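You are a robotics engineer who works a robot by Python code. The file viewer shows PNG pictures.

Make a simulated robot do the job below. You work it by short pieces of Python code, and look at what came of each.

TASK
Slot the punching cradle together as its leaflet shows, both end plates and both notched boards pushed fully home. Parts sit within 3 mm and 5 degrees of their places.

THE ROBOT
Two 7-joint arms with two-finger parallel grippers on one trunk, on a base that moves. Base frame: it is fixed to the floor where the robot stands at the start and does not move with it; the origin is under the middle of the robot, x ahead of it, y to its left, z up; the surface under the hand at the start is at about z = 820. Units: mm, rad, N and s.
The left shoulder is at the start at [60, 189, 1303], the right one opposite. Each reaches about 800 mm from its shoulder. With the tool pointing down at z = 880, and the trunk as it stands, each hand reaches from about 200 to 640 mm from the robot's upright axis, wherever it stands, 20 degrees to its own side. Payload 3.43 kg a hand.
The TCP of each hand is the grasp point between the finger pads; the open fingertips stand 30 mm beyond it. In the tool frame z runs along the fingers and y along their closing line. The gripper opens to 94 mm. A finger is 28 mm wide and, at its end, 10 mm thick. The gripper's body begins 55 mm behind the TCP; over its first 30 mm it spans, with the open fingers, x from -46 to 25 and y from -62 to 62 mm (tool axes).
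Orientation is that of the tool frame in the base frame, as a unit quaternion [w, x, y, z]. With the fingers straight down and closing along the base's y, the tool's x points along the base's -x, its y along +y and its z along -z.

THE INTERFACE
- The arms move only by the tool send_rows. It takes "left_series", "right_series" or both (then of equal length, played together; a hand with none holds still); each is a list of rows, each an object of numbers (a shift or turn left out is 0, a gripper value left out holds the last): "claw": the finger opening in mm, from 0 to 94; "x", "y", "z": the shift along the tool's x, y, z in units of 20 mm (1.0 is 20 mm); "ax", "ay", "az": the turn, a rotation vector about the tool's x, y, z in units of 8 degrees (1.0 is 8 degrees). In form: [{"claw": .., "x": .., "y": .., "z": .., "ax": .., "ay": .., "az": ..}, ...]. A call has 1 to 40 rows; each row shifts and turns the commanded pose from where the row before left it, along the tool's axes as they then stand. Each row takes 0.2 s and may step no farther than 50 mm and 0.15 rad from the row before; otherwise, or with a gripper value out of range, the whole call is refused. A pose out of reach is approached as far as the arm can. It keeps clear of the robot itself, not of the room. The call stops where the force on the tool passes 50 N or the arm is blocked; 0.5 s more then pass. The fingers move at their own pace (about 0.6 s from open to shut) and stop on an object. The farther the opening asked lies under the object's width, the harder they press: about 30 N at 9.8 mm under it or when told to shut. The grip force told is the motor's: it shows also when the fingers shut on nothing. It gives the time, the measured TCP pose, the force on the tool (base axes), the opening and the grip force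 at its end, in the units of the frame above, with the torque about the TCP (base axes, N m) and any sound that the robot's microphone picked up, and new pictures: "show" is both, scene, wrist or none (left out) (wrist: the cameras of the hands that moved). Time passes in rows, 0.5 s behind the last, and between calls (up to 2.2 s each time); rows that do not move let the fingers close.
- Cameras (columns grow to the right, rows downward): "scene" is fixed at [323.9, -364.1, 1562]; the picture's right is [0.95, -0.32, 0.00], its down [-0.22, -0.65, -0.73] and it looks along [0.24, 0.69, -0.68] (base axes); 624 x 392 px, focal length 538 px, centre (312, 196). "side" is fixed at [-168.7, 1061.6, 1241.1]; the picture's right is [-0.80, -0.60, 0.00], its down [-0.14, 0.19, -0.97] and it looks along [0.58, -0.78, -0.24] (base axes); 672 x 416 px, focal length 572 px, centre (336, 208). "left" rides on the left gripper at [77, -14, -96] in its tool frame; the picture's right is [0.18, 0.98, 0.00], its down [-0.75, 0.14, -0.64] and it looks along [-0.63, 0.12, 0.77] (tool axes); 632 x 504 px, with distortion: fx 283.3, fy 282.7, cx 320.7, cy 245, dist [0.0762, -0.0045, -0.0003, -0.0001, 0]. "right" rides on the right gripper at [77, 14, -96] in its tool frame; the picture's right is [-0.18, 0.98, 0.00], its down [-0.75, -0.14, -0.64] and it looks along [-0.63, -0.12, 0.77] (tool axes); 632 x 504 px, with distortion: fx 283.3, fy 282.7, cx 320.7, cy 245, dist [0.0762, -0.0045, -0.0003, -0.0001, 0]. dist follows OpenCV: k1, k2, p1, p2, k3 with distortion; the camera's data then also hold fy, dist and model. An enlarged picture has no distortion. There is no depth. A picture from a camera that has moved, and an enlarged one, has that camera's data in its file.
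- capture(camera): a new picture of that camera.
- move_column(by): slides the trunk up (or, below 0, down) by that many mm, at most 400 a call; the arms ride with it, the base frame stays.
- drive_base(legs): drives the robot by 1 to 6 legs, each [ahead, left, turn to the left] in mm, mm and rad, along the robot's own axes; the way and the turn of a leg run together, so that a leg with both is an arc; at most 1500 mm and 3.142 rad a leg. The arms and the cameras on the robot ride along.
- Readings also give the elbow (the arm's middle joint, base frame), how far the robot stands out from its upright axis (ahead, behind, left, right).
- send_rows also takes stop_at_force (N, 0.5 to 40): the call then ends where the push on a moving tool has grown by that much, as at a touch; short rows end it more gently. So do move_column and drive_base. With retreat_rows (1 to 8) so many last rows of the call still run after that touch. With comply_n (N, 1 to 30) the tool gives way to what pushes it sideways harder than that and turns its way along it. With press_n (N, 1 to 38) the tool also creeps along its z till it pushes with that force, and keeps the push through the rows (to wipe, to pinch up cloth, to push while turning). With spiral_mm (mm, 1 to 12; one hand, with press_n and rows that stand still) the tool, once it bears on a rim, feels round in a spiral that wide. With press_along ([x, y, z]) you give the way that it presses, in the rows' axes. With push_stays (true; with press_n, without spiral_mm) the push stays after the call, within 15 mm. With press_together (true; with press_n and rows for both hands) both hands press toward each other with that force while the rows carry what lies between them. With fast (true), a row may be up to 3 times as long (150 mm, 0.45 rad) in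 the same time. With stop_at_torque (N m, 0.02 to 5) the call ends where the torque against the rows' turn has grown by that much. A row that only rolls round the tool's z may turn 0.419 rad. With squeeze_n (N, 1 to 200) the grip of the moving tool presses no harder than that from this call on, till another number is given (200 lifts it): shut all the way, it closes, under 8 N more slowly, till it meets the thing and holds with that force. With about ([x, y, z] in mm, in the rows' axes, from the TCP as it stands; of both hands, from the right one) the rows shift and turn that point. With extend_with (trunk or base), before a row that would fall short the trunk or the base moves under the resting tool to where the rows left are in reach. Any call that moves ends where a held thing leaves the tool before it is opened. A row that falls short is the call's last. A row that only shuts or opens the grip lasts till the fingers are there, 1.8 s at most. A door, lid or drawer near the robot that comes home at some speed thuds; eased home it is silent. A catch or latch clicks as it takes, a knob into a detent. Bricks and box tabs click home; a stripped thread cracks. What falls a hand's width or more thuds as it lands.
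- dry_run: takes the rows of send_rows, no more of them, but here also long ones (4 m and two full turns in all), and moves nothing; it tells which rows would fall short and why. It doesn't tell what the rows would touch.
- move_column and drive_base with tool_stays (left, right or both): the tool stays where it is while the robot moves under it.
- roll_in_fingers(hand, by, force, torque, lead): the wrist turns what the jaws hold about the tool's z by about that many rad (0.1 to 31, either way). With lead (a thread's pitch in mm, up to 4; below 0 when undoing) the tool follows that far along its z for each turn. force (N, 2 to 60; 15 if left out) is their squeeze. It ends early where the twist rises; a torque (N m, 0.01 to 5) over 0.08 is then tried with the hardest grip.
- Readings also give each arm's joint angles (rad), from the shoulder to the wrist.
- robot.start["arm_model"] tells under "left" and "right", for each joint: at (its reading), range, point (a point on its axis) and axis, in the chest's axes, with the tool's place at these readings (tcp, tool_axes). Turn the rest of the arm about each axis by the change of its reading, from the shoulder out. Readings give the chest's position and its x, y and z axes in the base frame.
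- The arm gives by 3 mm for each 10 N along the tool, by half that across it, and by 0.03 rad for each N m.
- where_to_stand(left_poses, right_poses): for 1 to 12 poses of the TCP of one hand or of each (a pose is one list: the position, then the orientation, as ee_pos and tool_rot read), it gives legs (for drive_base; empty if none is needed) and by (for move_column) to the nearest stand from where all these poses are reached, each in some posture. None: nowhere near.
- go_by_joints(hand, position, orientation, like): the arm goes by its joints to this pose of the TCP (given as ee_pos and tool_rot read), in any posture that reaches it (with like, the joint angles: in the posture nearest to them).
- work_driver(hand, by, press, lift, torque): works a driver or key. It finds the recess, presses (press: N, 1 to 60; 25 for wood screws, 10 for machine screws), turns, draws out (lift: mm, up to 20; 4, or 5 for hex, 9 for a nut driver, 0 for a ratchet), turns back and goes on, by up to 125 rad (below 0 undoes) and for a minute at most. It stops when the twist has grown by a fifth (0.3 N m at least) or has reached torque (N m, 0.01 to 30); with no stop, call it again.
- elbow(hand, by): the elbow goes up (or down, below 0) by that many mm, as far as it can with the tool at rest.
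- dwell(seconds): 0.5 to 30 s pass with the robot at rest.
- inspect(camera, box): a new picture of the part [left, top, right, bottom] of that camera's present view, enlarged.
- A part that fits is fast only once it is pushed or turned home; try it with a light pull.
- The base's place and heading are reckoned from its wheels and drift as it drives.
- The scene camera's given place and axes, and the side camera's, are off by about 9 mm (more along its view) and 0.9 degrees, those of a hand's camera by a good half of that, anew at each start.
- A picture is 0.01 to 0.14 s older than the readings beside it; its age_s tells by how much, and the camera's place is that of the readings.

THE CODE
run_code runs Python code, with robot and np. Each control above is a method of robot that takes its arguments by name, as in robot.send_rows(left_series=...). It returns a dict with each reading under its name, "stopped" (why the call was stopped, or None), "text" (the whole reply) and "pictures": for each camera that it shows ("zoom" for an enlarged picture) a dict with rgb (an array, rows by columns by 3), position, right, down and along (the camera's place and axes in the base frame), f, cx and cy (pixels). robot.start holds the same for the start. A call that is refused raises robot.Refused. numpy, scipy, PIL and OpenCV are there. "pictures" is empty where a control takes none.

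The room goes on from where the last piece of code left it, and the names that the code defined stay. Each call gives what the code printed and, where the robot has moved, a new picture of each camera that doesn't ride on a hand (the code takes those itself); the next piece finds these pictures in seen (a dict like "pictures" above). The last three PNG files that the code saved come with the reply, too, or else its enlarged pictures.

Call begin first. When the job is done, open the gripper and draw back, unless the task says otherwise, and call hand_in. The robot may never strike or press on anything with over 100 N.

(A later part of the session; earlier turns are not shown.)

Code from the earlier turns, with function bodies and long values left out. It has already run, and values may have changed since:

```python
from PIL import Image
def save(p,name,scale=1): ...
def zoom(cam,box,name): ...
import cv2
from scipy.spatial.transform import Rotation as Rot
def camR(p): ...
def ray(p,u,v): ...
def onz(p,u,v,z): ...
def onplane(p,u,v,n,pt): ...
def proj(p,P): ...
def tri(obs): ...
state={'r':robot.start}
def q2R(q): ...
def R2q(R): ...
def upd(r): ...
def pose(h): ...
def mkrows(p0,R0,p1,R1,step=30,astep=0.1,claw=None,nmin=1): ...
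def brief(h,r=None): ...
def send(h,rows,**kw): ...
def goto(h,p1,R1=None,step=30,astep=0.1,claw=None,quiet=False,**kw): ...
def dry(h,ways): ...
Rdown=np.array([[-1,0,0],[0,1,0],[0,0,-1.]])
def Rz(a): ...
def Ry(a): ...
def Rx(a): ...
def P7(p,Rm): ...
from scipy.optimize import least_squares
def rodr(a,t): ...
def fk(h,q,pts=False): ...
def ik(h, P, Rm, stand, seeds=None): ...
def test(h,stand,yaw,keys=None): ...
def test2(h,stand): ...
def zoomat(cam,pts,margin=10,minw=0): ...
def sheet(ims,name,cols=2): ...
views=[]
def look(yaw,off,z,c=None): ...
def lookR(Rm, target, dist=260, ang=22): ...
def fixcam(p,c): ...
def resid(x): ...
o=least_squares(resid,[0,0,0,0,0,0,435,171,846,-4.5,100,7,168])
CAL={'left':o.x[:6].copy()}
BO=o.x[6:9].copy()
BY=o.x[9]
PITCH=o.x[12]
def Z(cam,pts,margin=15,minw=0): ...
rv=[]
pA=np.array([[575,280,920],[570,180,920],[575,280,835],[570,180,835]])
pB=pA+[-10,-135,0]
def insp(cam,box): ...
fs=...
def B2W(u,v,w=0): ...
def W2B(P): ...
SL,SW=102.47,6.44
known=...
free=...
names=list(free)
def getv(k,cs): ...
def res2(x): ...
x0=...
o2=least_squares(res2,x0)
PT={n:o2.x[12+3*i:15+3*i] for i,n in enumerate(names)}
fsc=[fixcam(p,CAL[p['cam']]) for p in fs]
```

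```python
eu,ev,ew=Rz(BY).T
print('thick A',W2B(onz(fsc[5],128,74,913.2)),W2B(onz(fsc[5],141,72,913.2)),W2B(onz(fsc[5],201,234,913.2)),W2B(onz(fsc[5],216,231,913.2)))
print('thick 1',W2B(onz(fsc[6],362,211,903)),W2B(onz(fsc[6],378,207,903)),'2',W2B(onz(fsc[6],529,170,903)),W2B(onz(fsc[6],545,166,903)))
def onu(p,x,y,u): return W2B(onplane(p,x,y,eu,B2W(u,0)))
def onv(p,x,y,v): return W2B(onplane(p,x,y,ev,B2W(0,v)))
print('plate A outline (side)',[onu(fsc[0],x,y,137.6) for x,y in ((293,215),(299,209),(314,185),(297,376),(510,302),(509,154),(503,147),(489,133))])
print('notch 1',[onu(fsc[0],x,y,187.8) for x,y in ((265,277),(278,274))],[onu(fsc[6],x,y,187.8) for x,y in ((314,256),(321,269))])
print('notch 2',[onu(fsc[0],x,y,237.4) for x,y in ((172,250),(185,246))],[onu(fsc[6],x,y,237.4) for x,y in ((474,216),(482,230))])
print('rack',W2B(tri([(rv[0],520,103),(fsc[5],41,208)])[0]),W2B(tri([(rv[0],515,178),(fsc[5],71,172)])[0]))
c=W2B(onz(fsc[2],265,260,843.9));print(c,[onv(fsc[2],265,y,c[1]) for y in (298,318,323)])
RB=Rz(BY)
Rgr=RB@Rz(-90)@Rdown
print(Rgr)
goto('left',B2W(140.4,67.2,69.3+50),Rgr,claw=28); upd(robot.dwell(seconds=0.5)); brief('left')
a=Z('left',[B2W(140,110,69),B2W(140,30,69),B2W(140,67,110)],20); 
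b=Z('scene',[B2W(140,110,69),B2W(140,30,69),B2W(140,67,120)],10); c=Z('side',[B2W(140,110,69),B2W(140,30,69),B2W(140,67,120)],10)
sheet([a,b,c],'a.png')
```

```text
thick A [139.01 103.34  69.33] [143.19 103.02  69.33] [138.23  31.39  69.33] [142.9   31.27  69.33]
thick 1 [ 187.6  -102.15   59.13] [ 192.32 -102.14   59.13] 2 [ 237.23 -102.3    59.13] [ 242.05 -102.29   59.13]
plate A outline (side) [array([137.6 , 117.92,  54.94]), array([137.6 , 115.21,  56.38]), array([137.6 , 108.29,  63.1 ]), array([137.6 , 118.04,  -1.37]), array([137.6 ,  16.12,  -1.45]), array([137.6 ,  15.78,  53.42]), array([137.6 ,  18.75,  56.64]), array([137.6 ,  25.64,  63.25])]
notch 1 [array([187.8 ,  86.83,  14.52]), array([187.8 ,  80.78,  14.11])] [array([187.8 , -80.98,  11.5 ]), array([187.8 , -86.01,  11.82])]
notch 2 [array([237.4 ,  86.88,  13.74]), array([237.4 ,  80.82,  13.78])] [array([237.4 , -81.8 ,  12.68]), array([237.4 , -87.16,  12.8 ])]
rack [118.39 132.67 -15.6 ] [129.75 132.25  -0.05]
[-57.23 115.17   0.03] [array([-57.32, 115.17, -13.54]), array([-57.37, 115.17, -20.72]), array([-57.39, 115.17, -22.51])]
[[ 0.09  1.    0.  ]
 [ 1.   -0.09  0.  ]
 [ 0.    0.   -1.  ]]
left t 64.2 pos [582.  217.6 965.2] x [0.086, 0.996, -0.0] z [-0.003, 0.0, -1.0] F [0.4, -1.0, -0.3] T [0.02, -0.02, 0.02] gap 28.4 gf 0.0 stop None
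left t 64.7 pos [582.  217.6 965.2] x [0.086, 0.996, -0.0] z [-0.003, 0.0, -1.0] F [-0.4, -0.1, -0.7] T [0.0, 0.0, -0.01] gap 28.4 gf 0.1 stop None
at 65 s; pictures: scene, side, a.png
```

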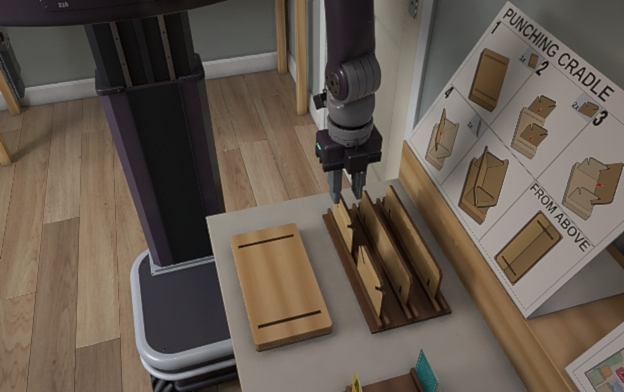

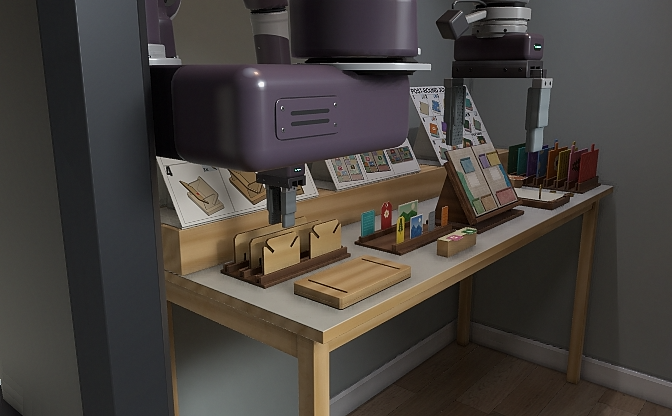

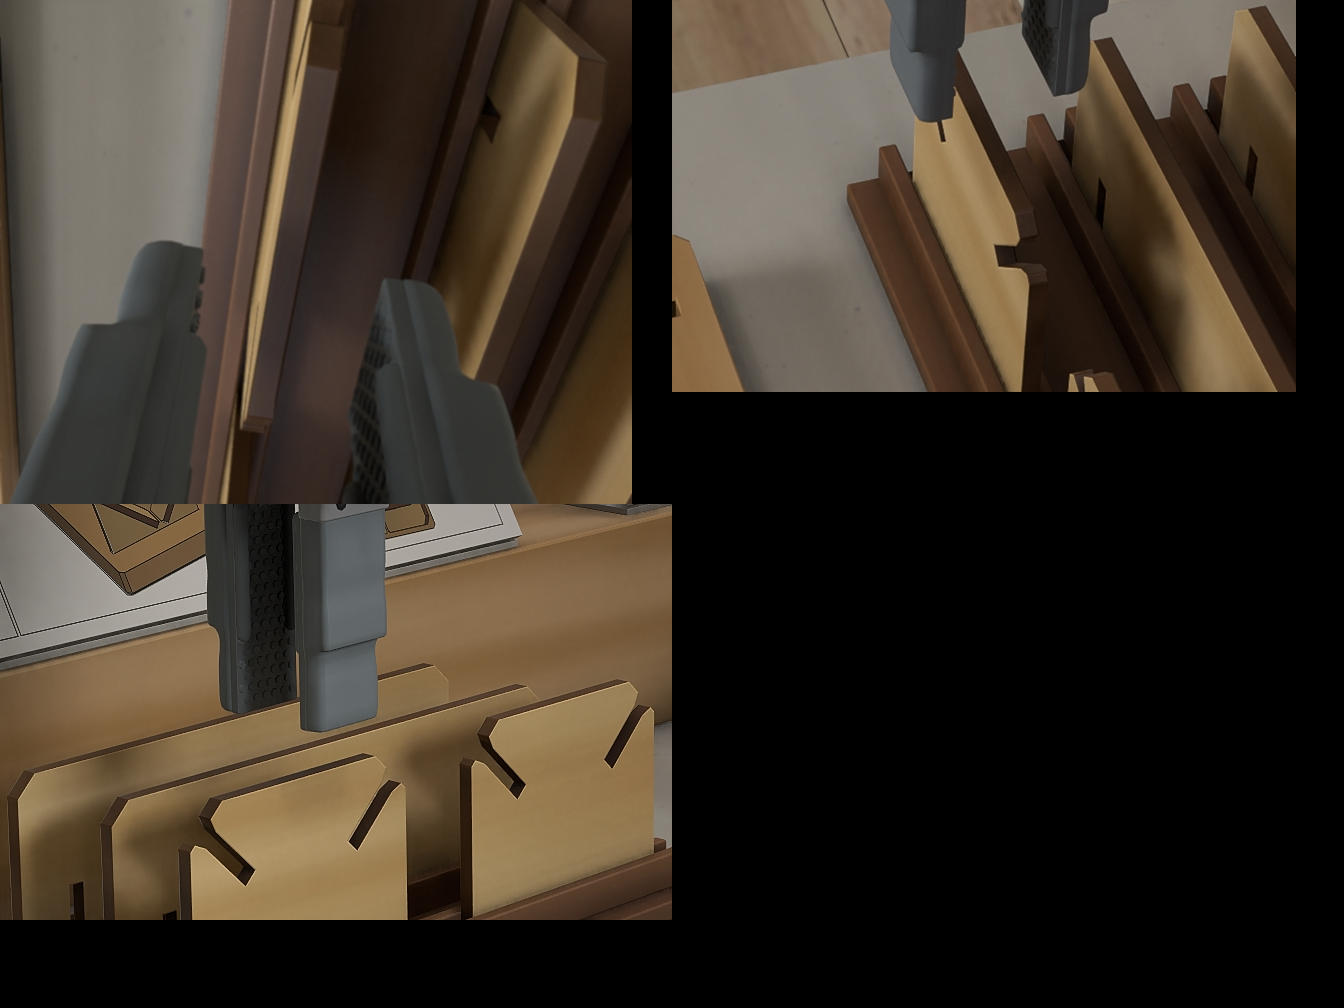

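```python
# precise nominal mount from the logged views
Ms=[camR(v)@v['tool'][1] for v in views]; M=np.mean(Ms,0); u_,_,vt=np.linalg.svd(M); M=u_@vt
tm=np.mean([v['tool'][1].T@(np.array(v['position'])-v['tool'][0]) for v in views],0)
print(np.round(M,4).tolist(),tm, np.std([v['tool'][1].T@(np.array(v['position'])-v['tool'][0]) for v in views],0))
MOUNT=fixcam(dict(position=tm,right=M[0],down=M[1],along=M[2]),CAL['left'])
def toolcam(z):
    q=dict(z); q.update({k:MOUNT[k] for k in('position','right','down','along')}); return q
print(MOUNT)
ta=toolcam(a)
print('tips',onz(ta,202,247,30),onz(ta,386,279,30))
zt=965.2-913.2
print('plate',[onz(ta,x,y,zt) for x,y in ((307,68),(337,70),(244,417),(273,419))])
print('plate B frame',[W2B(onz(a,x,y,913.2)) for x,y in ((307,68),(337,70),(244,417),(273,419))], W2B(pose('left')[0]))
```

```text
[[0.1843, 0.9829, 0.0006], [-0.7539, 0.1417, -0.6415], [-0.6306, 0.1177, 0.7671]] [ 76.82 -14.83 -96.97] [1.01 0.56 0.53]
{'position': array([ 71.95, -11.64, -99.52]), 'right': array([ 0.18,  0.98, -0.01]), 'down': array([-0.76,  0.13, -0.64]), 'along': array([-0.63,  0.12,  0.77])}
tips [ 12.72 -16.35  30.  ] [12.43 14.62 30.  ]
plate [array([37.09, -3.1 , 52.  ]), array([37.67,  1.9 , 52.  ]), array([-35.25,  -3.97,  52.  ]), array([-34.69,   2.44,  52.  ])]
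plate B frame [array([136.98, 102.31,  69.33]), array([141.95, 102.89,  69.33]), array([136.18,  30.28,  69.33]), array([142.55,  30.86,  69.33])] [139.01  64.54 121.33]
at 65 s; pictures: none, as the robot has not moved
```

```python
MOUNT['position']=MOUNT['position']+np.array([0,0.87,0])
def rel(h,d=(0,0,0),a=(0,0,0),n=None,claw=None,step=20,quiet=False,**kw):
    d=np.array(d,float);a=np.array(a,float)
    n=n or int(max(1,np.ceil(np.linalg.norm(d)/step),np.ceil(np.linalg.norm(a)/6)))
    row=dict(x=d[0]/20/n,y=d[1]/20/n,z=d[2]/20/n,ax=a[0]/8/n,ay=a[1]/8/n,az=a[2]/8/n); row={k:float(v) for k,v in row.items()}
    if claw is not None: row['claw']=float(claw)
    r=send(h,[dict(row) for _ in range(n)],**kw)
    if not quiet: brief(h)
    return r
rel('left',(1.2,0.2,67),stop_at_force=6)
upd(robot.dwell(seconds=0.5))
a=Z('left',[B2W(140,120,69),B2W(140,60,69),B2W(140,120,0)],20); 
b=Z('scene',[B2W(140,110,69),B2W(140,30,69),B2W(140,67,90)],10); c=Z('side',[B2W(140,110,69),B2W(140,30,69),B2W(140,67,0)],10)
sheet([a,b,c],'a.png'); print(W2B(pose('left')[0]))
```

```text
left t 67.8 pos [584.8 220.7 896.6] x [0.085, 0.996, -0.0] z [-0.003, 0.0, -1.0] F [-0.4, 0.5, -0.9] T [0.0, -0.02, 0.02] gap 28.4 gf 0.1 stop None
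[141.42  67.97  52.93]
at 68 s; pictures: scene, side, a.png
```

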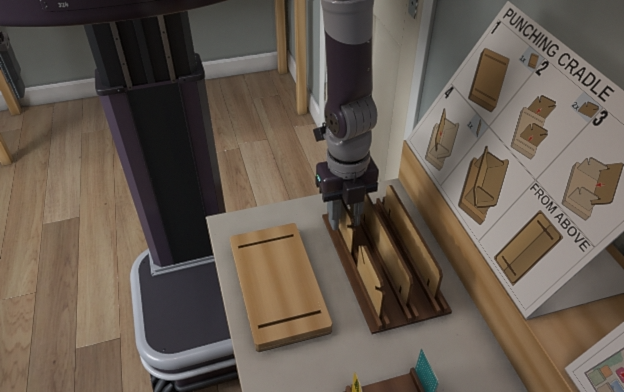

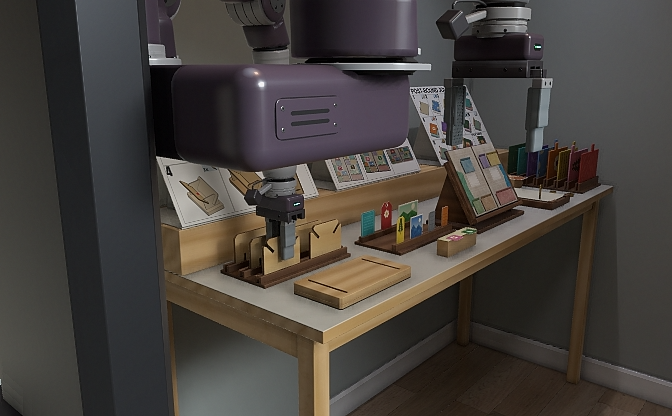

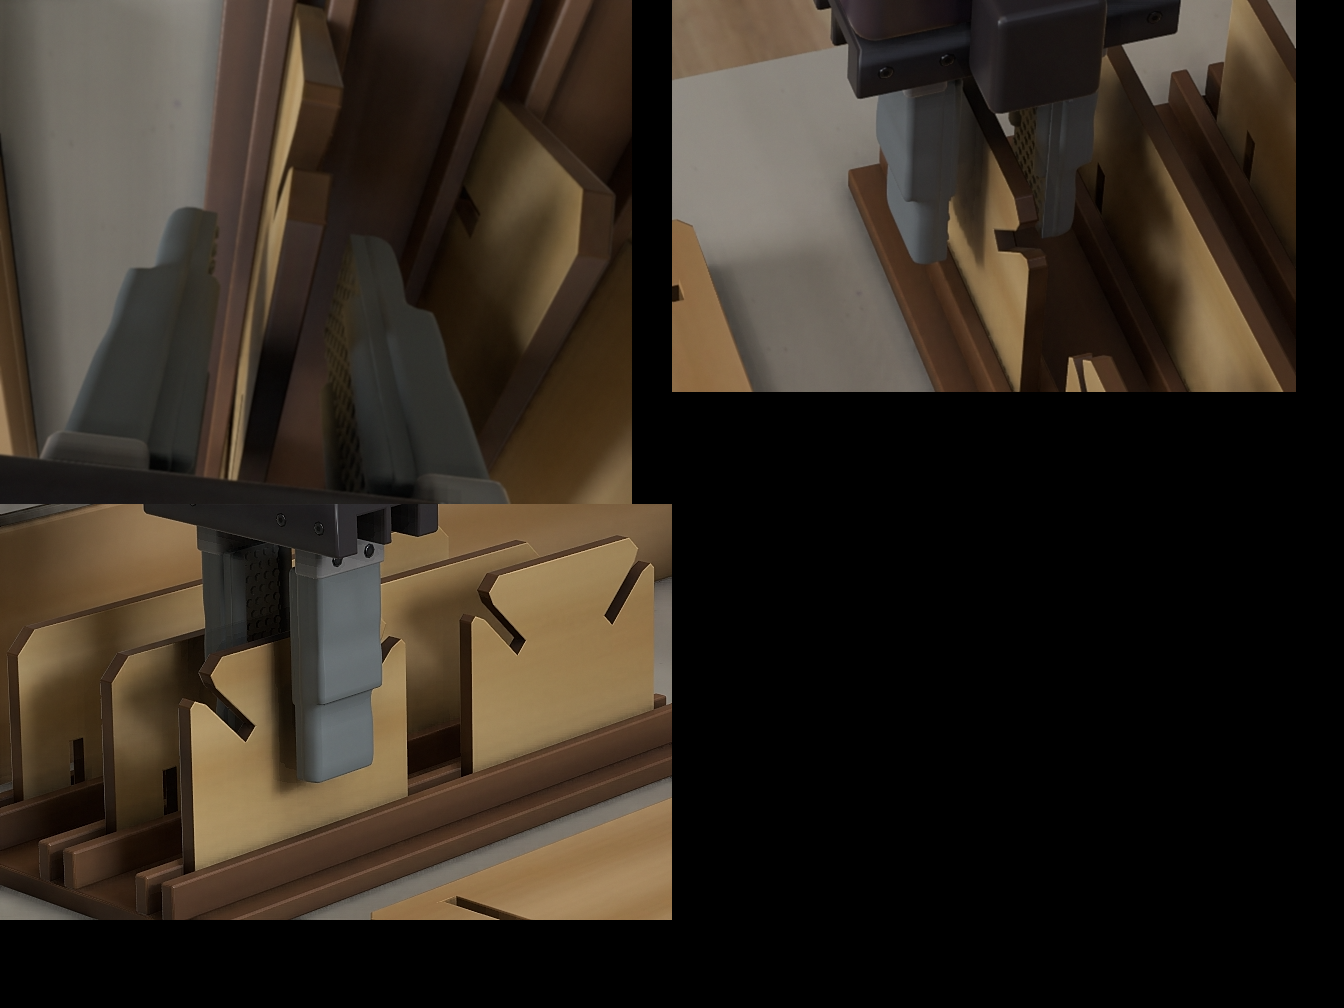

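```python
ta=toolcam(a)
print([onz(ta,x,y,-15) for x,y in ((287,221),(324,225))])
def still(h,n=3,claw=None,**kw):
    row={'x':0.0} if claw is None else {'claw':float(claw)}
    r=send(h,[dict(row) for _ in range(n)],**kw); brief(h); return r
yc=np.mean([onz(ta,x,y,-15)[1] for x,y in ((287,221),(324,225))])
print(yc)
if abs(yc)<1.0:
    still('left',2,claw=12)
    still('left',3,claw=0)
    upd(robot.dwell(seconds=0.5)); brief('left')
    if np.linalg.norm(state['r']['left_force'])<10:
        rel('left',(0,0,-25),n=5,stop_at_force=12)
        rel('left',(0,0,-75),n=5)
```

```text
[array([ 33.65,  -3.52, -15.  ]), array([ 33.98,   2.01, -15.  ])]
-0.753443385665836
left t 69.1 pos [583.5 220.4 896.4] x [0.086, 0.996, -0.0] z [-0.003, 0.0, -1.0] F [0.2, -0.8, 0.1] T [-0.02, 0.0, -0.03] gap 12.6 gf 0.1 stop None
left t 70.1 pos [584.  220.4 896.4] x [0.086, 0.996, -0.0] z [-0.003, 0.0, -1.0] F [0.2, 0.1, 0.1] T [0.01, 0.0, 0.01] gap 9.7 gf 29.7 stop None
left t 70.6 pos [583.9 220.4 896.4] x [0.086, 0.996, -0.0] z [-0.003, 0.0, -1.0] F [0.5, -1.1, 0.5] T [0.02, 0.02, 0.03] gap 9.7 gf 30.0 stop None
left t 72.0 pos [584.3 221.9 922.3] x [0.086, 0.996, -0.0] z [-0.003, 0.0, -1.0] F [0.2, -0.5, -1.1] T [0.02, 0.0, -0.01] gap 9.7 gf 30.2 stop None
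left t 73.5 pos [584.  221.2 997.3] x [0.086, 0.996, -0.0] z [-0.003, 0.0, -1.0] F [-1.5, 0.3, -0.7] T [-0.05, 0.0, 0.01] gap 9.7 gf 29.7 stop None
at 73 s; pictures: scene, side
```

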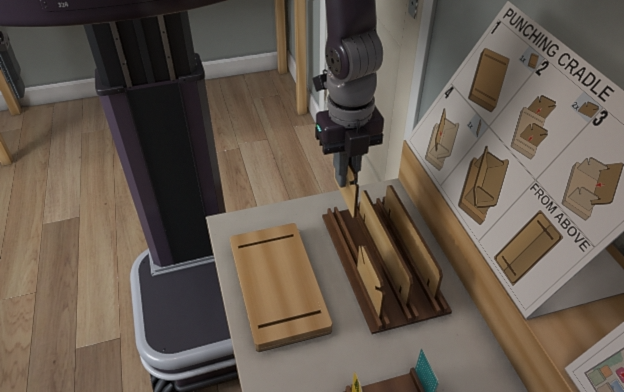

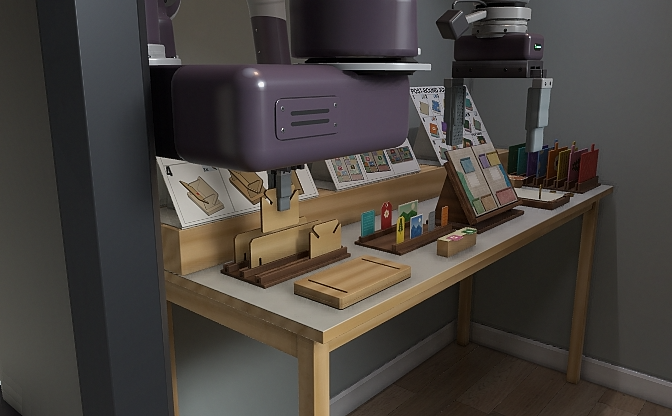

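```python
Rpl=RB@Rdown
goto('left',B2W(0,PITCH/2,150),Rgr)
goto('left',B2W(0,PITCH/2,150),Rpl)
goto('left',B2W(0,PITCH/2,68.5+20),Rpl,step=15)
upd(robot.dwell(seconds=0.5))
pts=[B2W(s*55,PITCH/2,w) for s in(-1,1) for w in (0,105)]
a=Z('left',pts,20); b=Z('scene',pts,5); c=Z('side',pts,5)
sheet([a,b,c],'a.png'); print(W2B(pose('left')[0]))
```

```text
left t 75.0 pos [447.3 249.8 993.5] x [0.097, 0.995, 0.002] z [0.004, 0.001, -1.0] F [1.1, -0.9, -0.8] T [-0.02, 0.0, 0.02] gap 9.7 gf 30.3 stop None
left t 78.8 pos [443.3 250.3 994.1] x [-0.996, 0.086, 0.006] z [-0.006, -0.002, -1.0] F [0.9, 0.3, 0.0] T [-0.01, 0.02, -0.02] gap 9.7 gf 29.6 stop None
left t 80.1 pos [446.1 250.2 932.6] x [-0.996, 0.084, -0.004] z [0.004, -0.002, -1.0] F [0.1, 1.0, -0.7] T [-0.02, -0.01, -0.02] gap 9.7 gf 30.1 stop None
[ 0.64 85.14 89.13]
at 81 s; pictures: scene, side, a.png
```

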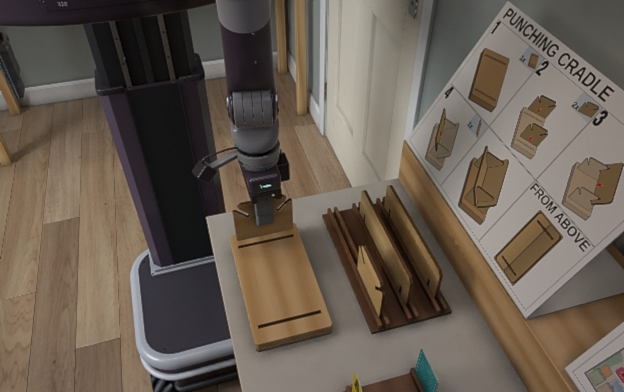

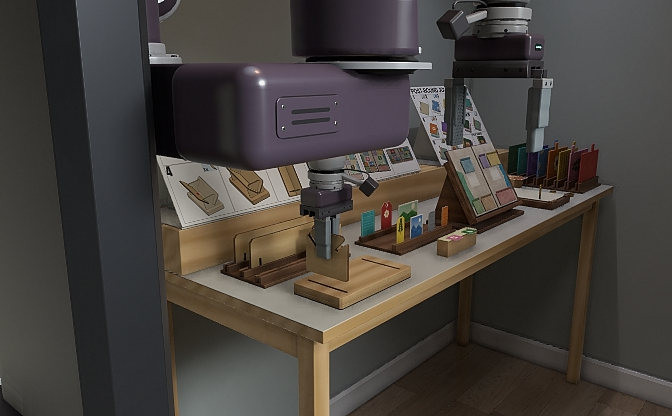

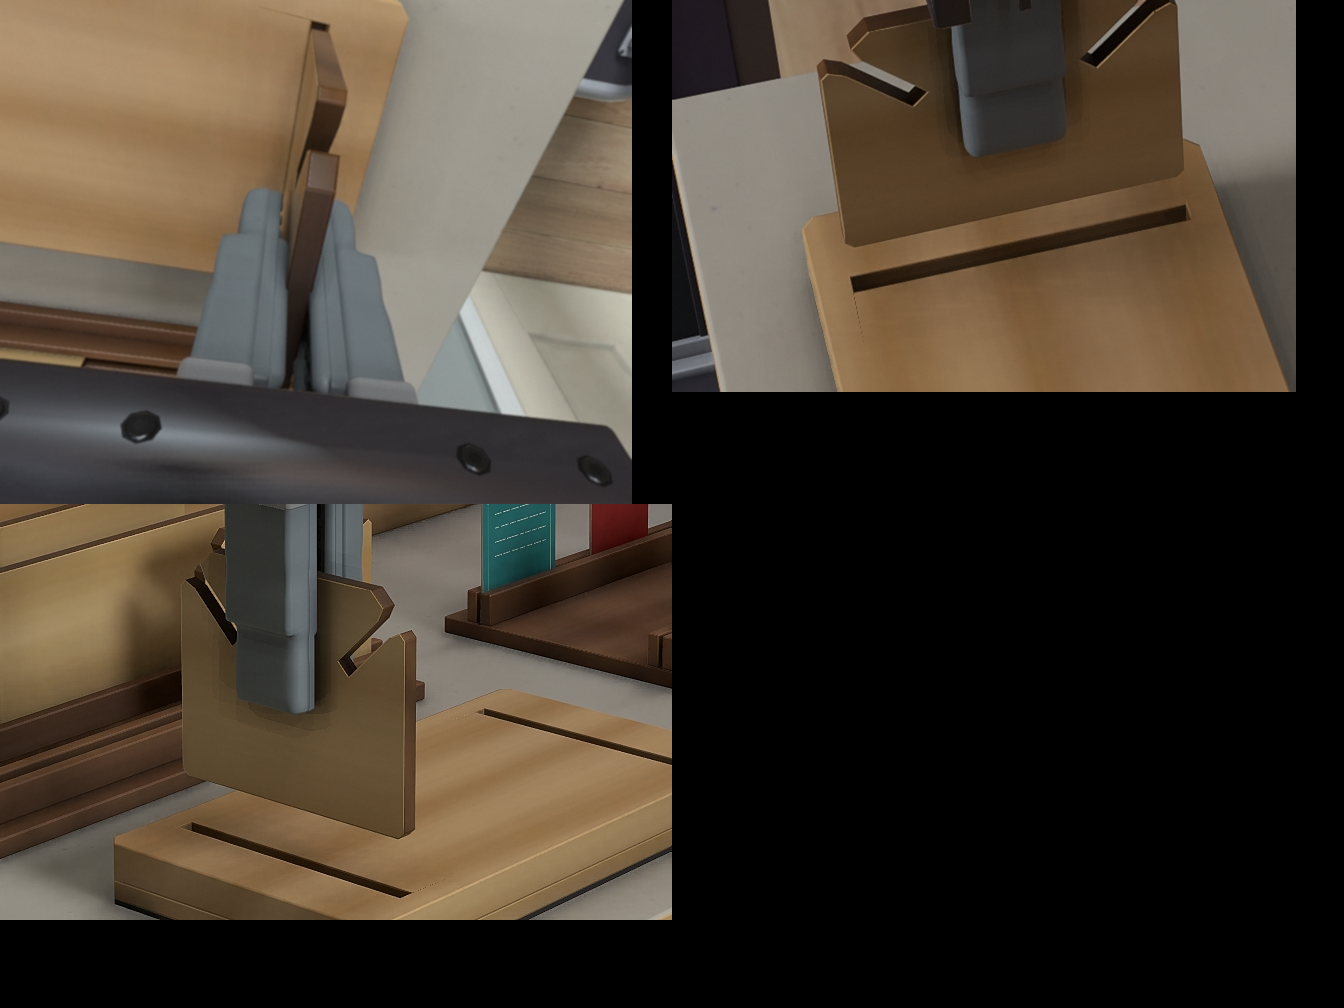

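```python
from scipy.ndimage import map_coordinates, gaussian_filter
from PIL import ImageDraw
TH=5.0
half=[(48.3,0),(50.8,2.5),(50.8,70.3),(48.1,72.0),(44.2,70.9),(26.3,53.0),(22.2,57.1),(40.1,75.0),(41.3,78.8),(35.6,85)]
PLATE=np.array(half+[(-a,h) for a,h in half[::-1]])
def poly3(poly,t): return np.c_[poly[:,0],np.full(len(poly),t),poly[:,1]]   # local: x across, y thickness, z up
def xf(x,R0,P0):
    Rm=RB@Rot.from_rotvec(np.radians(x[3:6])).as_matrix()@R0; return Rm,B2W(*(np.array(P0)+x[:3]))
def samples(poly,cam_local,keep,sp=2.0,minlen=4):
    out=[]; s=np.sign(cam_local[1])
    n=len(poly)
    area=0.5*np.sum(poly[:,0]*np.roll(poly[:,1],-1)-np.roll(poly[:,0],-1)*poly[:,1])
    for i in range(n):
        p,q=poly[i],poly[(i+1)%n]; Ln=np.linalg.norm(q-p)
        if Ln<minlen: continue
        d=(q-p)/Ln; nrm=np.array([d[1],-d[0]])*np.sign(area)
        for t in np.arange(1.2,Ln-1.0,sp):
            m=p+d*t
            vis=(np.array([cam_local[0]-m[0],cam_local[2]-m[1]])@nrm)>0
            for face in ([s,-s] if vis else [s]):
                P=np.array([m[0],face*TH/2,m[1]])
                if keep(P): out.append(np.r_[P,d[0],0,d[1]])
    return np.array(out)
def findedges(v,P,Dv,rng_mm,minG=2.0):
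    if '_g' not in v: v['_g']=[gaussian_filter(np.asarray(v['rgb'])[...,c].astype(float),0.8) for c in range(3)]
    uv=proj(v,P); t=proj(v,P+Dv*0.5)-uv; t/=np.linalg.norm(t,axis=1)[:,None]; n=np.c_[-t[:,1],t[:,0]]
    mmpp=np.linalg.norm(P-v['position'],axis=1)/v['f']; H,W=v['_g'][0].shape
    k=int(np.ceil(rng_mm/mmpp.mean()))+1; ss=np.arange(-k,k+0.01,0.5)
    G=0
    for g in v['_g']:
        pr=0
        for o_ in(-2,0,2):
            xy=uv[:,None,:]+n[:,None,:]*ss[None,:,None]+t[:,None,:]*o_
            pr=pr+map_coordinates(g,[xy[...,1],xy[...,0]],order=1,mode='nearest')/3
        G=G+np.gradient(pr,0.5,axis=1)**2
    G=np.sqrt(G); Gw=G*np.exp(-0.5*(ss/(k*0.9))**2)
    j=Gw.argmax(1); g=G[np.arange(len(j)),j]
    ok=(g>minG)&(j>0)&(j<len(ss)-1)&(uv[:,0]>4)&(uv[:,0]<W-5)&(uv[:,1]>4)&(uv[:,1]<H-5)
    jj=np.clip(j,1,len(ss)-2);ar=np.arange(len(j)); den=G[ar,jj-1]-2*G[ar,jj]+G[ar,jj+1]
    sub=np.clip(0.5*(G[ar,jj-1]-G[ar,jj+1])/np.where(np.abs(den)<1e-6,-1e-6,den),-1,1)
    return uv+n*(ss[j]+sub*0.5)[:,None],n,mmpp,ok
def fitpart(vs,poly,R0,P0,keep,x0=None,ranges=(3,2,1.2,0.8,0.8),prior=(5,5,5,2,2,2)):
    x=np.zeros(6) if x0 is None else np.array(x0,float); xs=x.copy()
    for rng in ranges:
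        Rm,T=xf(x,R0,P0); data=[]
        for v in vs:
            cl=Rm.T@(v['position']-T); s=samples(poly,cl,lambda P:keep(P,cl,v))
            if len(s)==0: continue
            e,n,mm,ok=findedges(v,s[:,:3]@Rm.T+T,s[:,3:]@Rm.T,rng)
            data.append((v,s[ok,:3],e[ok],n[ok],mm[ok]))
        def f(y):
            Rm,T=xf(y,R0,P0)
            return np.concatenate([((proj(v,P@Rm.T+T)-e)*n).sum(1)*mm for v,P,e,n,mm in data if len(P)]+[(y-xs)/np.array(prior)*0.3])
        o=least_squares(f,x,loss='soft_l1',f_scale=0.2 if rng<1.5 else 0.4); x=o.x
    print('fit pos',np.array(P0)+x[:3],'rot(deg about u,v,w)',x[3:],'n',len(o.fun),'med',np.median(np.abs(o.fun)).round(2))
    return x
def overlay(v,polys,sc=1.0,col=(0,255,0)):
    im=Image.fromarray(np.asarray(v['rgb'])); im=im.resize((int(im.width*sc),int(im.height*sc)),Image.LANCZOS); d=ImageDraw.Draw(im)
    for P in polys:
        P=np.array(P); Q=np.roll(P,-1,0)
        for p,q in zip(P,Q):
            m=max(2,int(np.linalg.norm(q-p)/1.5))
            for u,w in (proj(v,np.linspace(p,q,m))+0.5)*sc-0.5: d.point((round(u),round(w)),fill=col)
    return np.array(im)
def partpolys(poly,x,R0,P0):
    Rm,T=xf(x,R0,P0); return [poly3(poly,s*TH/2)@Rm.T+T for s in(-1,1)]
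def slotpoly(s): return [B2W(a*SL/2,s*PITCH/2+b*SW/2) for a,b in((-1,-1),(1,-1),(1,1),(-1,1))]
def keepplate(P,cl,v):
    # hidden by fingers / hand?
    d=cl-P
    for y in (3,10,20):
        t=(np.sign(d[1])*y-P[1])/d[1]; q=P+d*t
        if abs(q[0])<18 and q[2]>36: return False
    return True
I3=np.eye(3); P0=[0,PITCH/2,20]
xA=fitpart([b,c],PLATE,I3,P0,keepplate)
pl=partpolys(PLATE,xA,I3,P0)+[slotpoly(1)]
sheet([overlay(b,pl,1.5),overlay(c,pl,1.5)],'a.png',1)
```

```text
fit pos [-0.33 84.36 19.93] rot(deg about u,v,w) [-0.29  0.13  0.43] n 490 med 0.16
at 81 s; pictures: a.png
```

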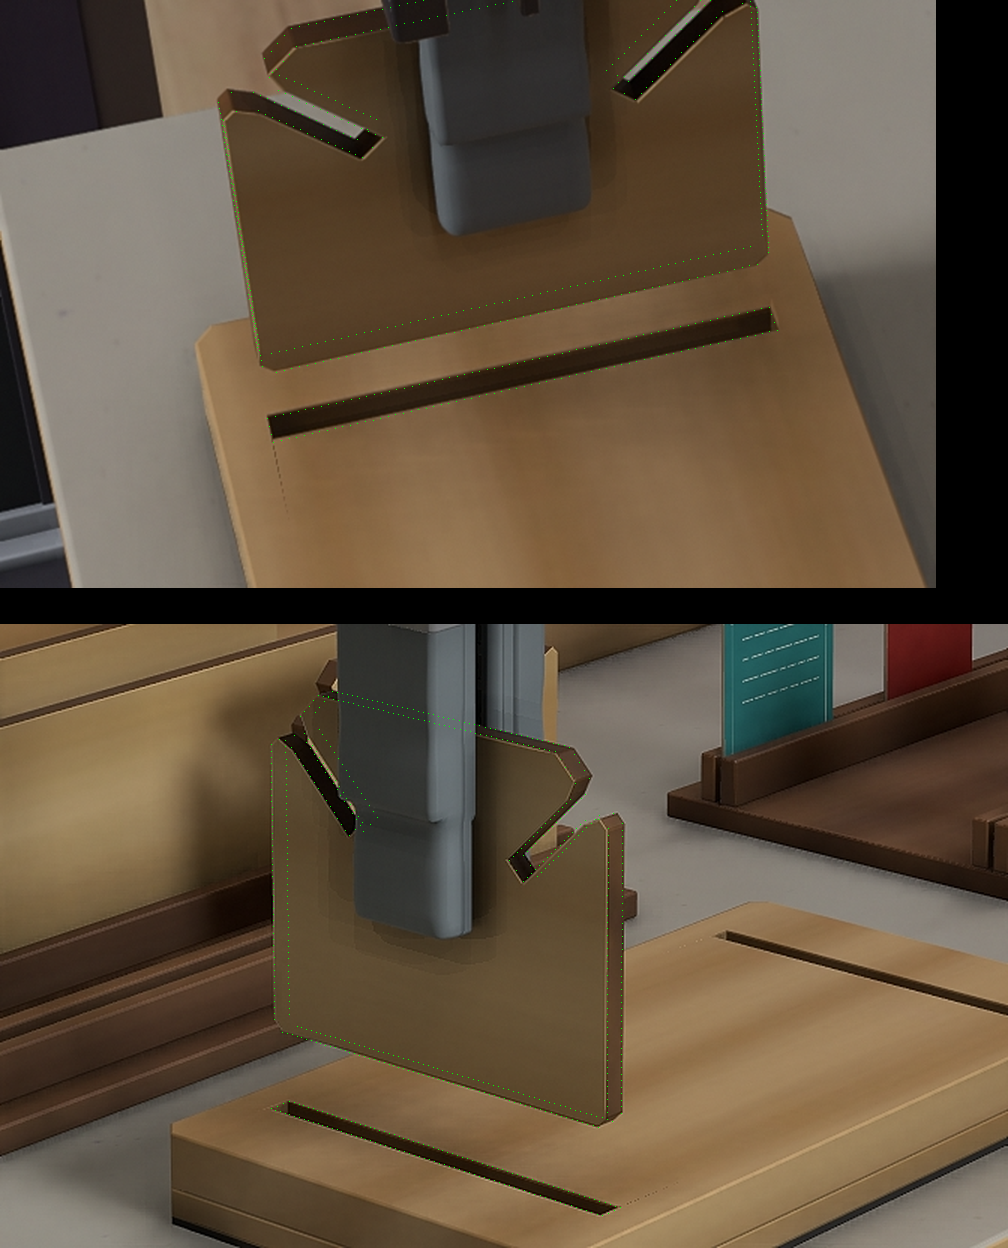

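```python
def relB(h,d=(0,0,0),rot=(0,0,0),about=None,**kw):
    p,Rt=pose(h); dw=RB@np.array(d,float); rw=RB@np.array(rot,float)
    if about is not None:
        c=B2W(*about); dw=dw+Rot.from_rotvec(np.radians(rw)).apply(p-c)-(p-c)
    return rel(h,Rt.T@dw,Rt.T@rw,**kw)
def measplate(s,w0,name='a.png',x0=None):
    upd(robot.dwell(seconds=0.5))
    pts=[B2W(a*55,s*PITCH/2,w) for a in(-1,1) for w in (min(w0,0),w0+85)]
    b=Z('scene',pts,5); c=Z('side',pts,5); P0=[0,s*PITCH/2,w0]
    def keep(P,cl,v): return keepplate(P,cl,v) and P[2]+w0>(0.8 if w0<0 else -1)
    x=fitpart([b,c],PLATE,I3,P0,keep,x0)
    pl=partpolys(PLATE,x,I3,P0)+[slotpoly(s)]
    sheet([overlay(b,pl),overlay(c,pl),b,c],name,2); return x
relB('left',(0.33,0.39,-17),(0.29,-0.13,-0.43),about=(0,84.4,20),n=4,stop_at_force=5)
xA=measplate(1,3)
```

```text
left t 81.8 pos [445.  250.5 915.4] x [-0.996, 0.094, 0.0] z [0.0, 0.0, -1.0] F [0.3, 0.3, -0.6] T [0.0, 0.01, -0.01] gap 9.7 gf 29.7 stop None
fit pos [-0.31 85.08  3.12] rot(deg about u,v,w) [0.07 0.32 0.  ] n 496 med 0.14
at 82 s; pictures: scene, side, a.png
```

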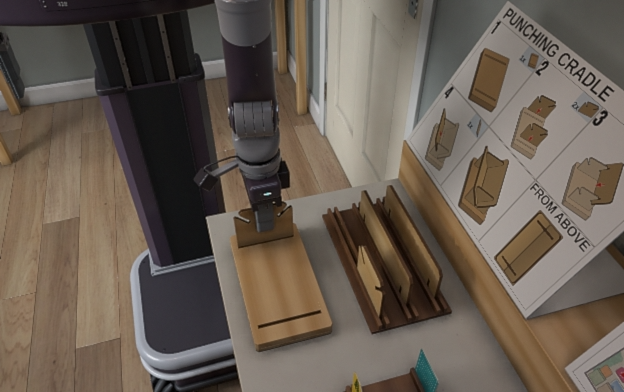

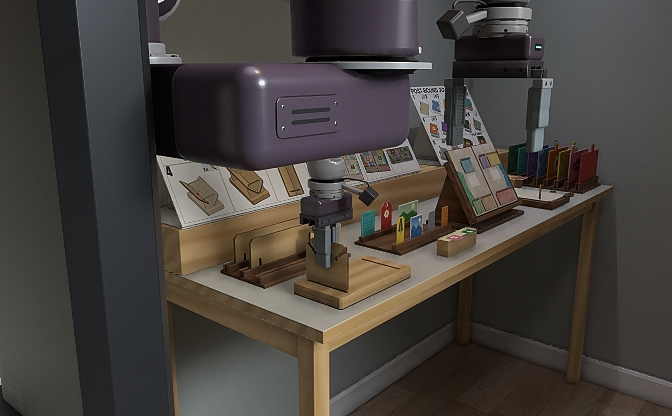

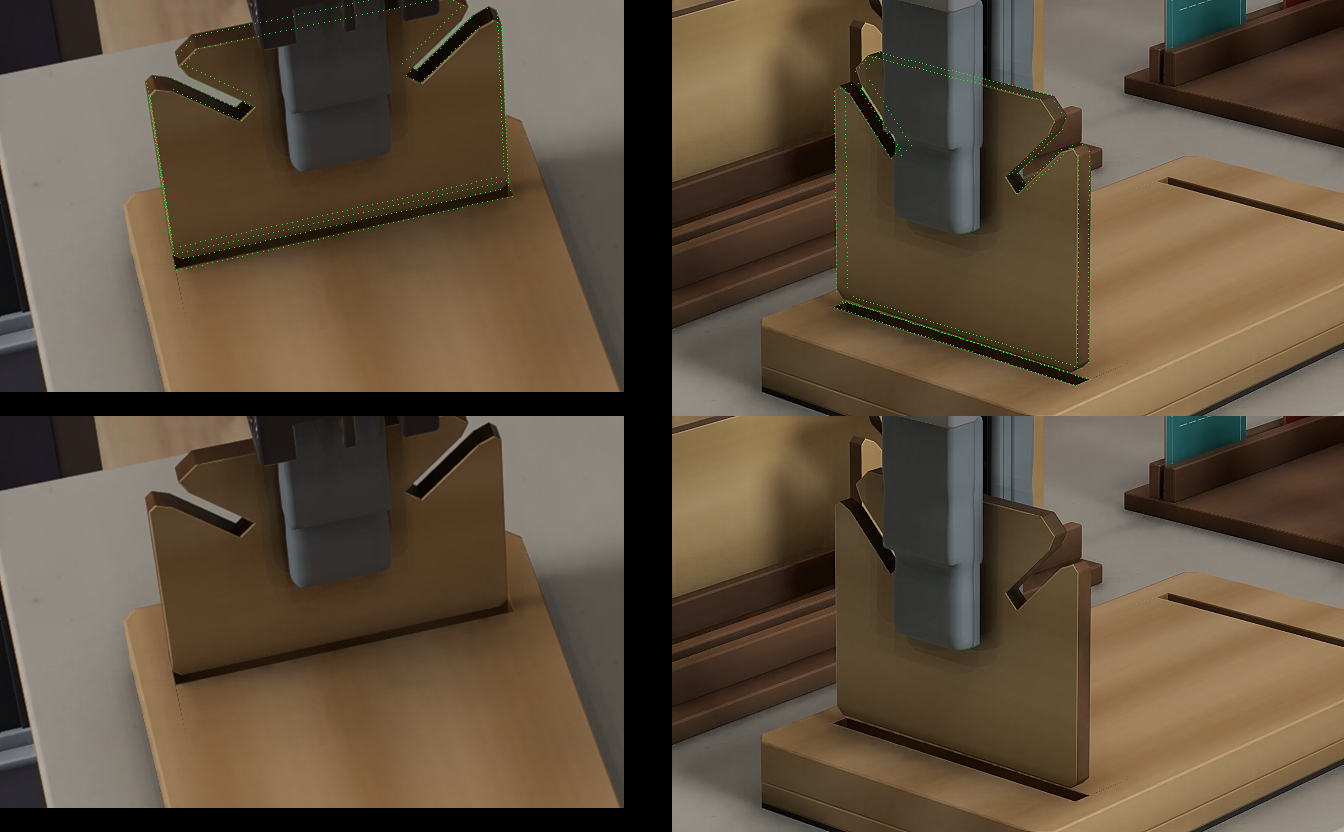

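```python
relB('left',(0.3,-0.3,-1),(0,-0.2,0),about=(0,85,3),n=2)
r=relB('left',(0,0,-7),n=7,stop_at_force=6)
if not r['stopped']:
    r=relB('left',(0,0,-12),n=12,stop_at_force=8)
print(r['text'])
w=W2B(pose('left')[0])[2]-68.6; print(w)
xA=measplate(1,w)
```

```text
left t 82.9 pos [445.6 249.4 914.4] x [-0.996, 0.094, 0.0] z [0.0, 0.0, -1.0] F [0.0, -0.3, -0.3] T [0.05, 0.02, -0.03] gap 9.7 gf 30.1 stop None
left t 84.6 pos [446.  250.3 911.4] x [-0.996, 0.094, -0.002] z [0.002, -0.0, -1.0] F [-0.7, -0.2, -1.0] T [-0.03, 0.01, 0.02] gap 9.7 gf 29.7 stop stopped in row 6 (left hand): the force on the tool changed by as much as was asked; the commanded pose now lies on the row's line, as far along as the tool got
clock: 84.6
left_ee_pos: [446.0, 250.3, 911.4]
left_tool_rot: [0.001, 0.047, 0.999, 0.0]
left_force: [-0.7, -0.2, -1.0]
left_ft_torque: [-0.03, 0.01, 0.02]
left_finger_gap: 9.7
left_gripper_force: 29.7
left_joint angles: [-0.136, 1.094, 0.503, 1.517, -0.089, 0.028, 1.77]
left_elbow: [453.4, 292.2, 1387.0]
right_ee_pos: [89.2, 381.8, 1178.7]
right_tool_rot: [-0.002, 0.732, 0.681, -0.002]
right_force: [-0.4, -1.0, -1.4]
right_ft_torque: [-0.02, 0.02, -0.01]
right_finger_gap: 94.2
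right_gripper_force: 0.0
right_joint angles: [0.133, 0.152, 0.314, 2.409, -0.019, 0.264, -0.11]
right_elbow: [112.9, 487.8, 1634.4]
left joints allow a turn about the tool's z of: [6.283, -1.222]
trunk travel left (down, up): [-925.0, 65.0]
robot x, y, heading: [332.7, 661.1, -1.638]
stands out: [450.0, 258.0, 262.0, 283.0]
chest position: [329.2, 656.3, 1352.7]
chest axes: [[-0.0678, -0.9977, -0.0016], [0.9977, -0.0678, 0.0003], [-0.0004, -0.0016, 1.0]]
stopped in row 6 (left hand): the force on the tool changed by as much as was asked; the commanded pose now lies on the row's line, as far along as the tool got
-1.0683753626435362
fit pos [-0.17 84.89 -0.29] rot(deg about u,v,w) [-0.18  0.21  0.1 ] n 403 med 0.19
at 85 s; pictures: scene, side, a.png
```

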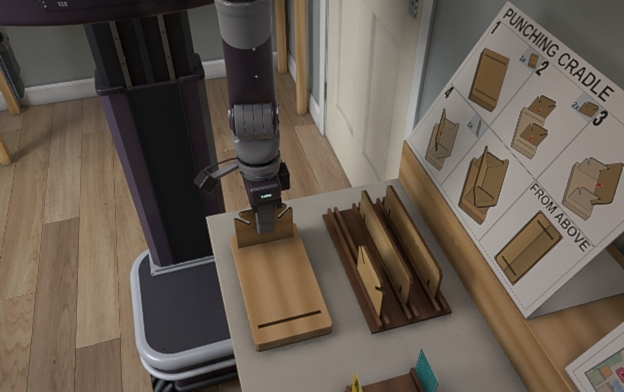

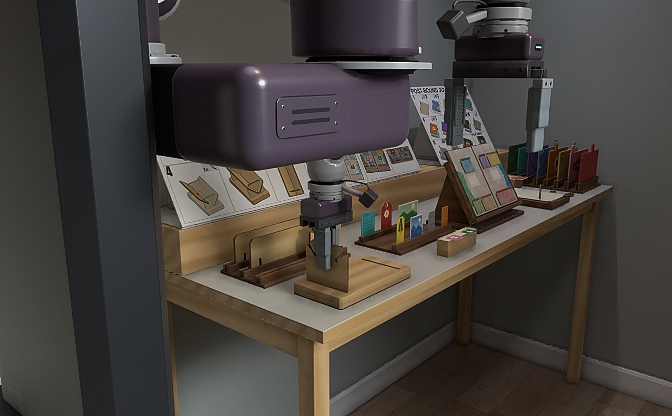

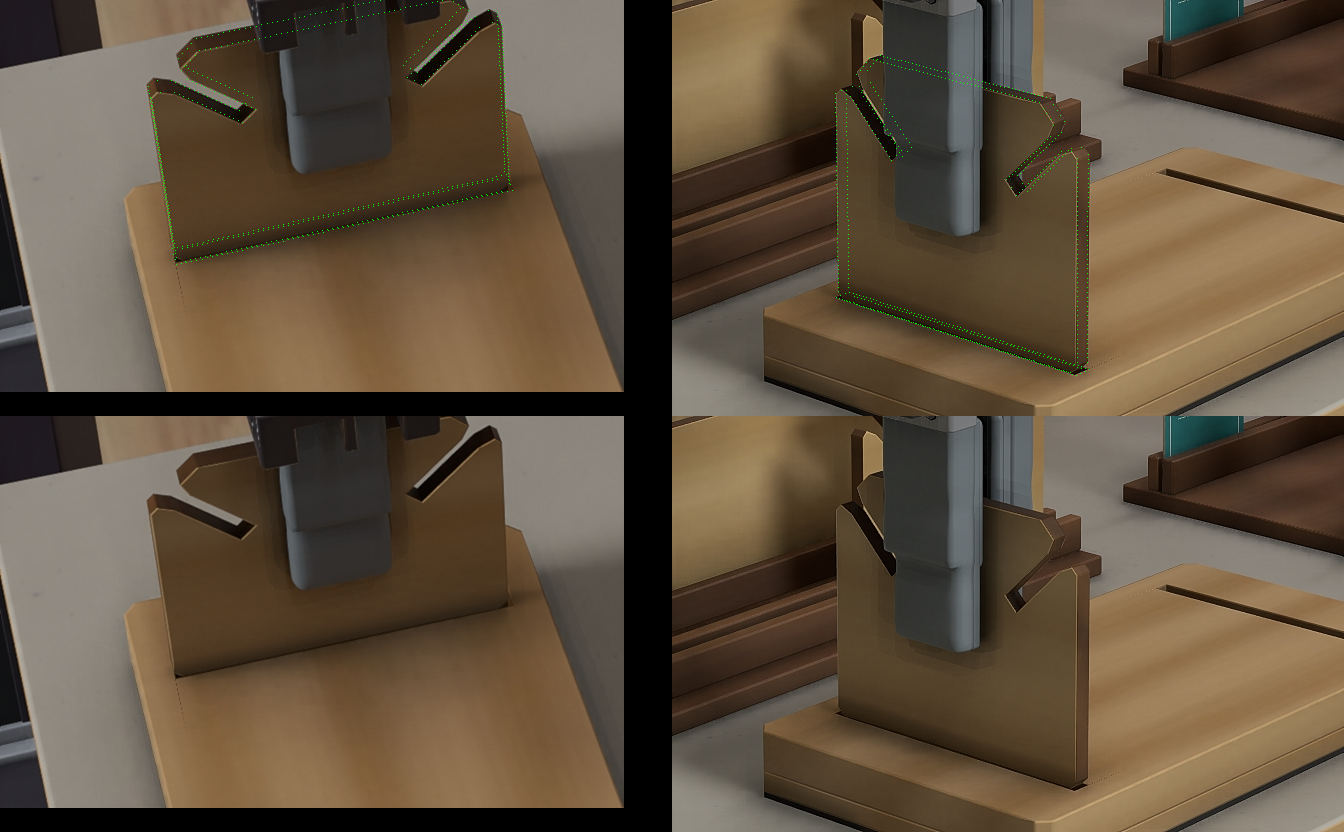

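```python
def crop(v,P,half=12,out=420):
    uv=proj(v,P)[0]; k=half*v['f']/np.linalg.norm(P-v['position'])
    s=2*k/out; Mx=np.array([[s,0,uv[0]-k],[0,s,uv[1]-k]])
    im=cv2.warpAffine(np.asarray(v['rgb']),Mx,(out,out),flags=cv2.INTER_CUBIC|cv2.WARP_INVERSE_MAP)
    q=dict(v); q.pop('_g',None); q['rgb']=np.clip(im.astype(float)*1.4,0,255).astype(np.uint8); q['f']=v['f']/s; q['cx']=(v['cx']-uv[0]+k)/s; q['cy']=(v['cy']-uv[1]+k)/s; return q
def ends(s):
    e0,e1=B2W(-50,s*PITCH/2,0),B2W(50,s*PITCH/2,0)
    a=Z('left',[e0],5); b=Z('scene',[e0,e1],5); c=Z('side',[e0,e1],5)
    return [crop(a,e0),crop(b,e0),crop(b,e1),crop(c,e0),crop(c,e1)]
E=ends(1); sheet(E,'a.png',3)
```

```text
at 85 s; pictures: a.png
```

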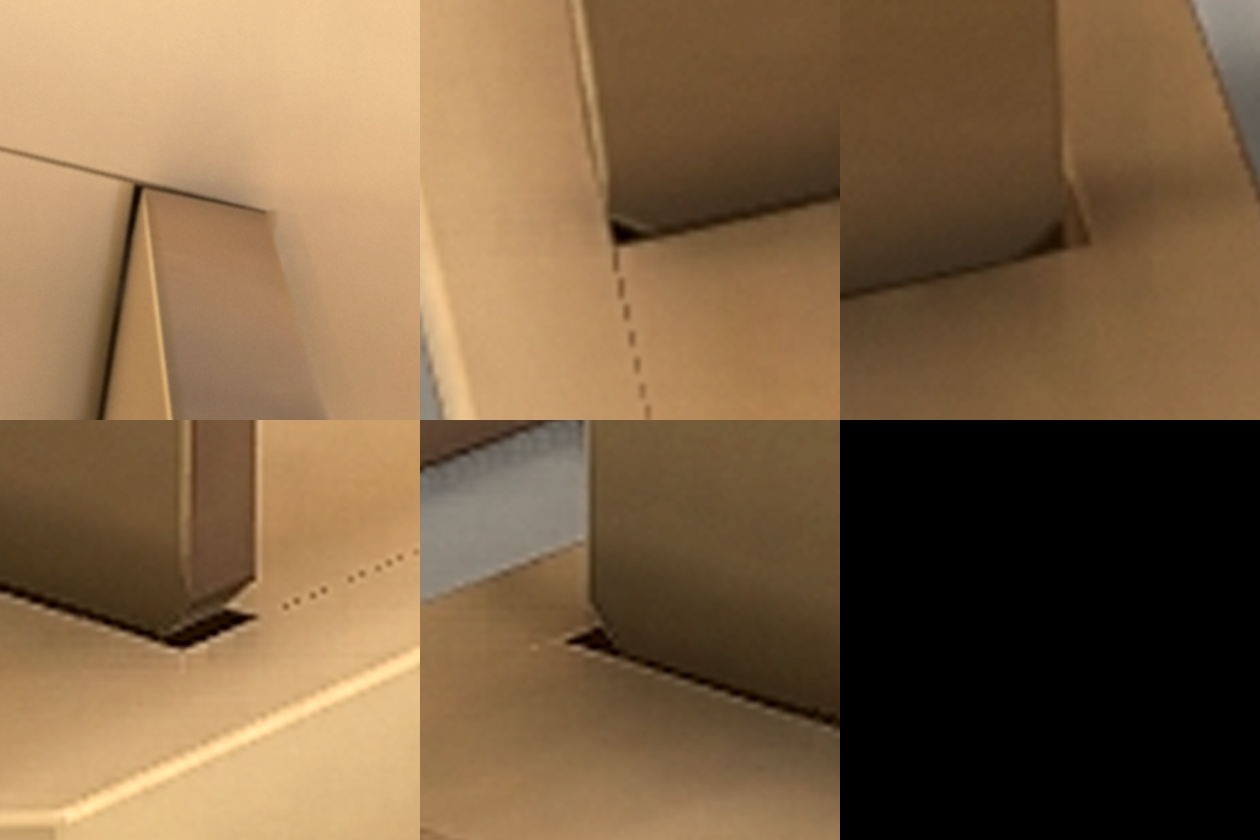

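```python
TH=5.6
relB('left',(0.3,0.25,0.5),(0,-0.1,0.2),about=(0,85,0),n=2)
E=ends(1); sheet(E,'b.png',3)
r=relB('left',(0,0,-7),n=10,stop_at_force=6)
print(r['stopped'])
w=W2B(pose('left')[0])[2]-68.0; print(w)
xA=measplate(1,w)
```

```text
left t 86.5 pos [446.4 249.2 911.5] x [-0.996, 0.09, -0.012] z [0.012, 0.005, -1.0] F [-0.1, -0.9, -0.4] T [0.0, -0.02, 0.01] gap 9.7 gf 30.1 stop None
left t 88.7 pos [445.8 250.8 904.2] x [-0.996, 0.09, -0.012] z [0.012, 0.005, -1.0] F [0.2, 0.3, -0.1] T [-0.02, 0.02, 0.05] gap 9.7 gf 30.5 stop None
None
-7.668375362643474
fit pos [ 1.28 85.04 -6.81] rot(deg about u,v,w) [-0.02 -0.32  0.05] n 387 med 0.17
at 89 s; pictures: scene, side, b.png, a.png
```

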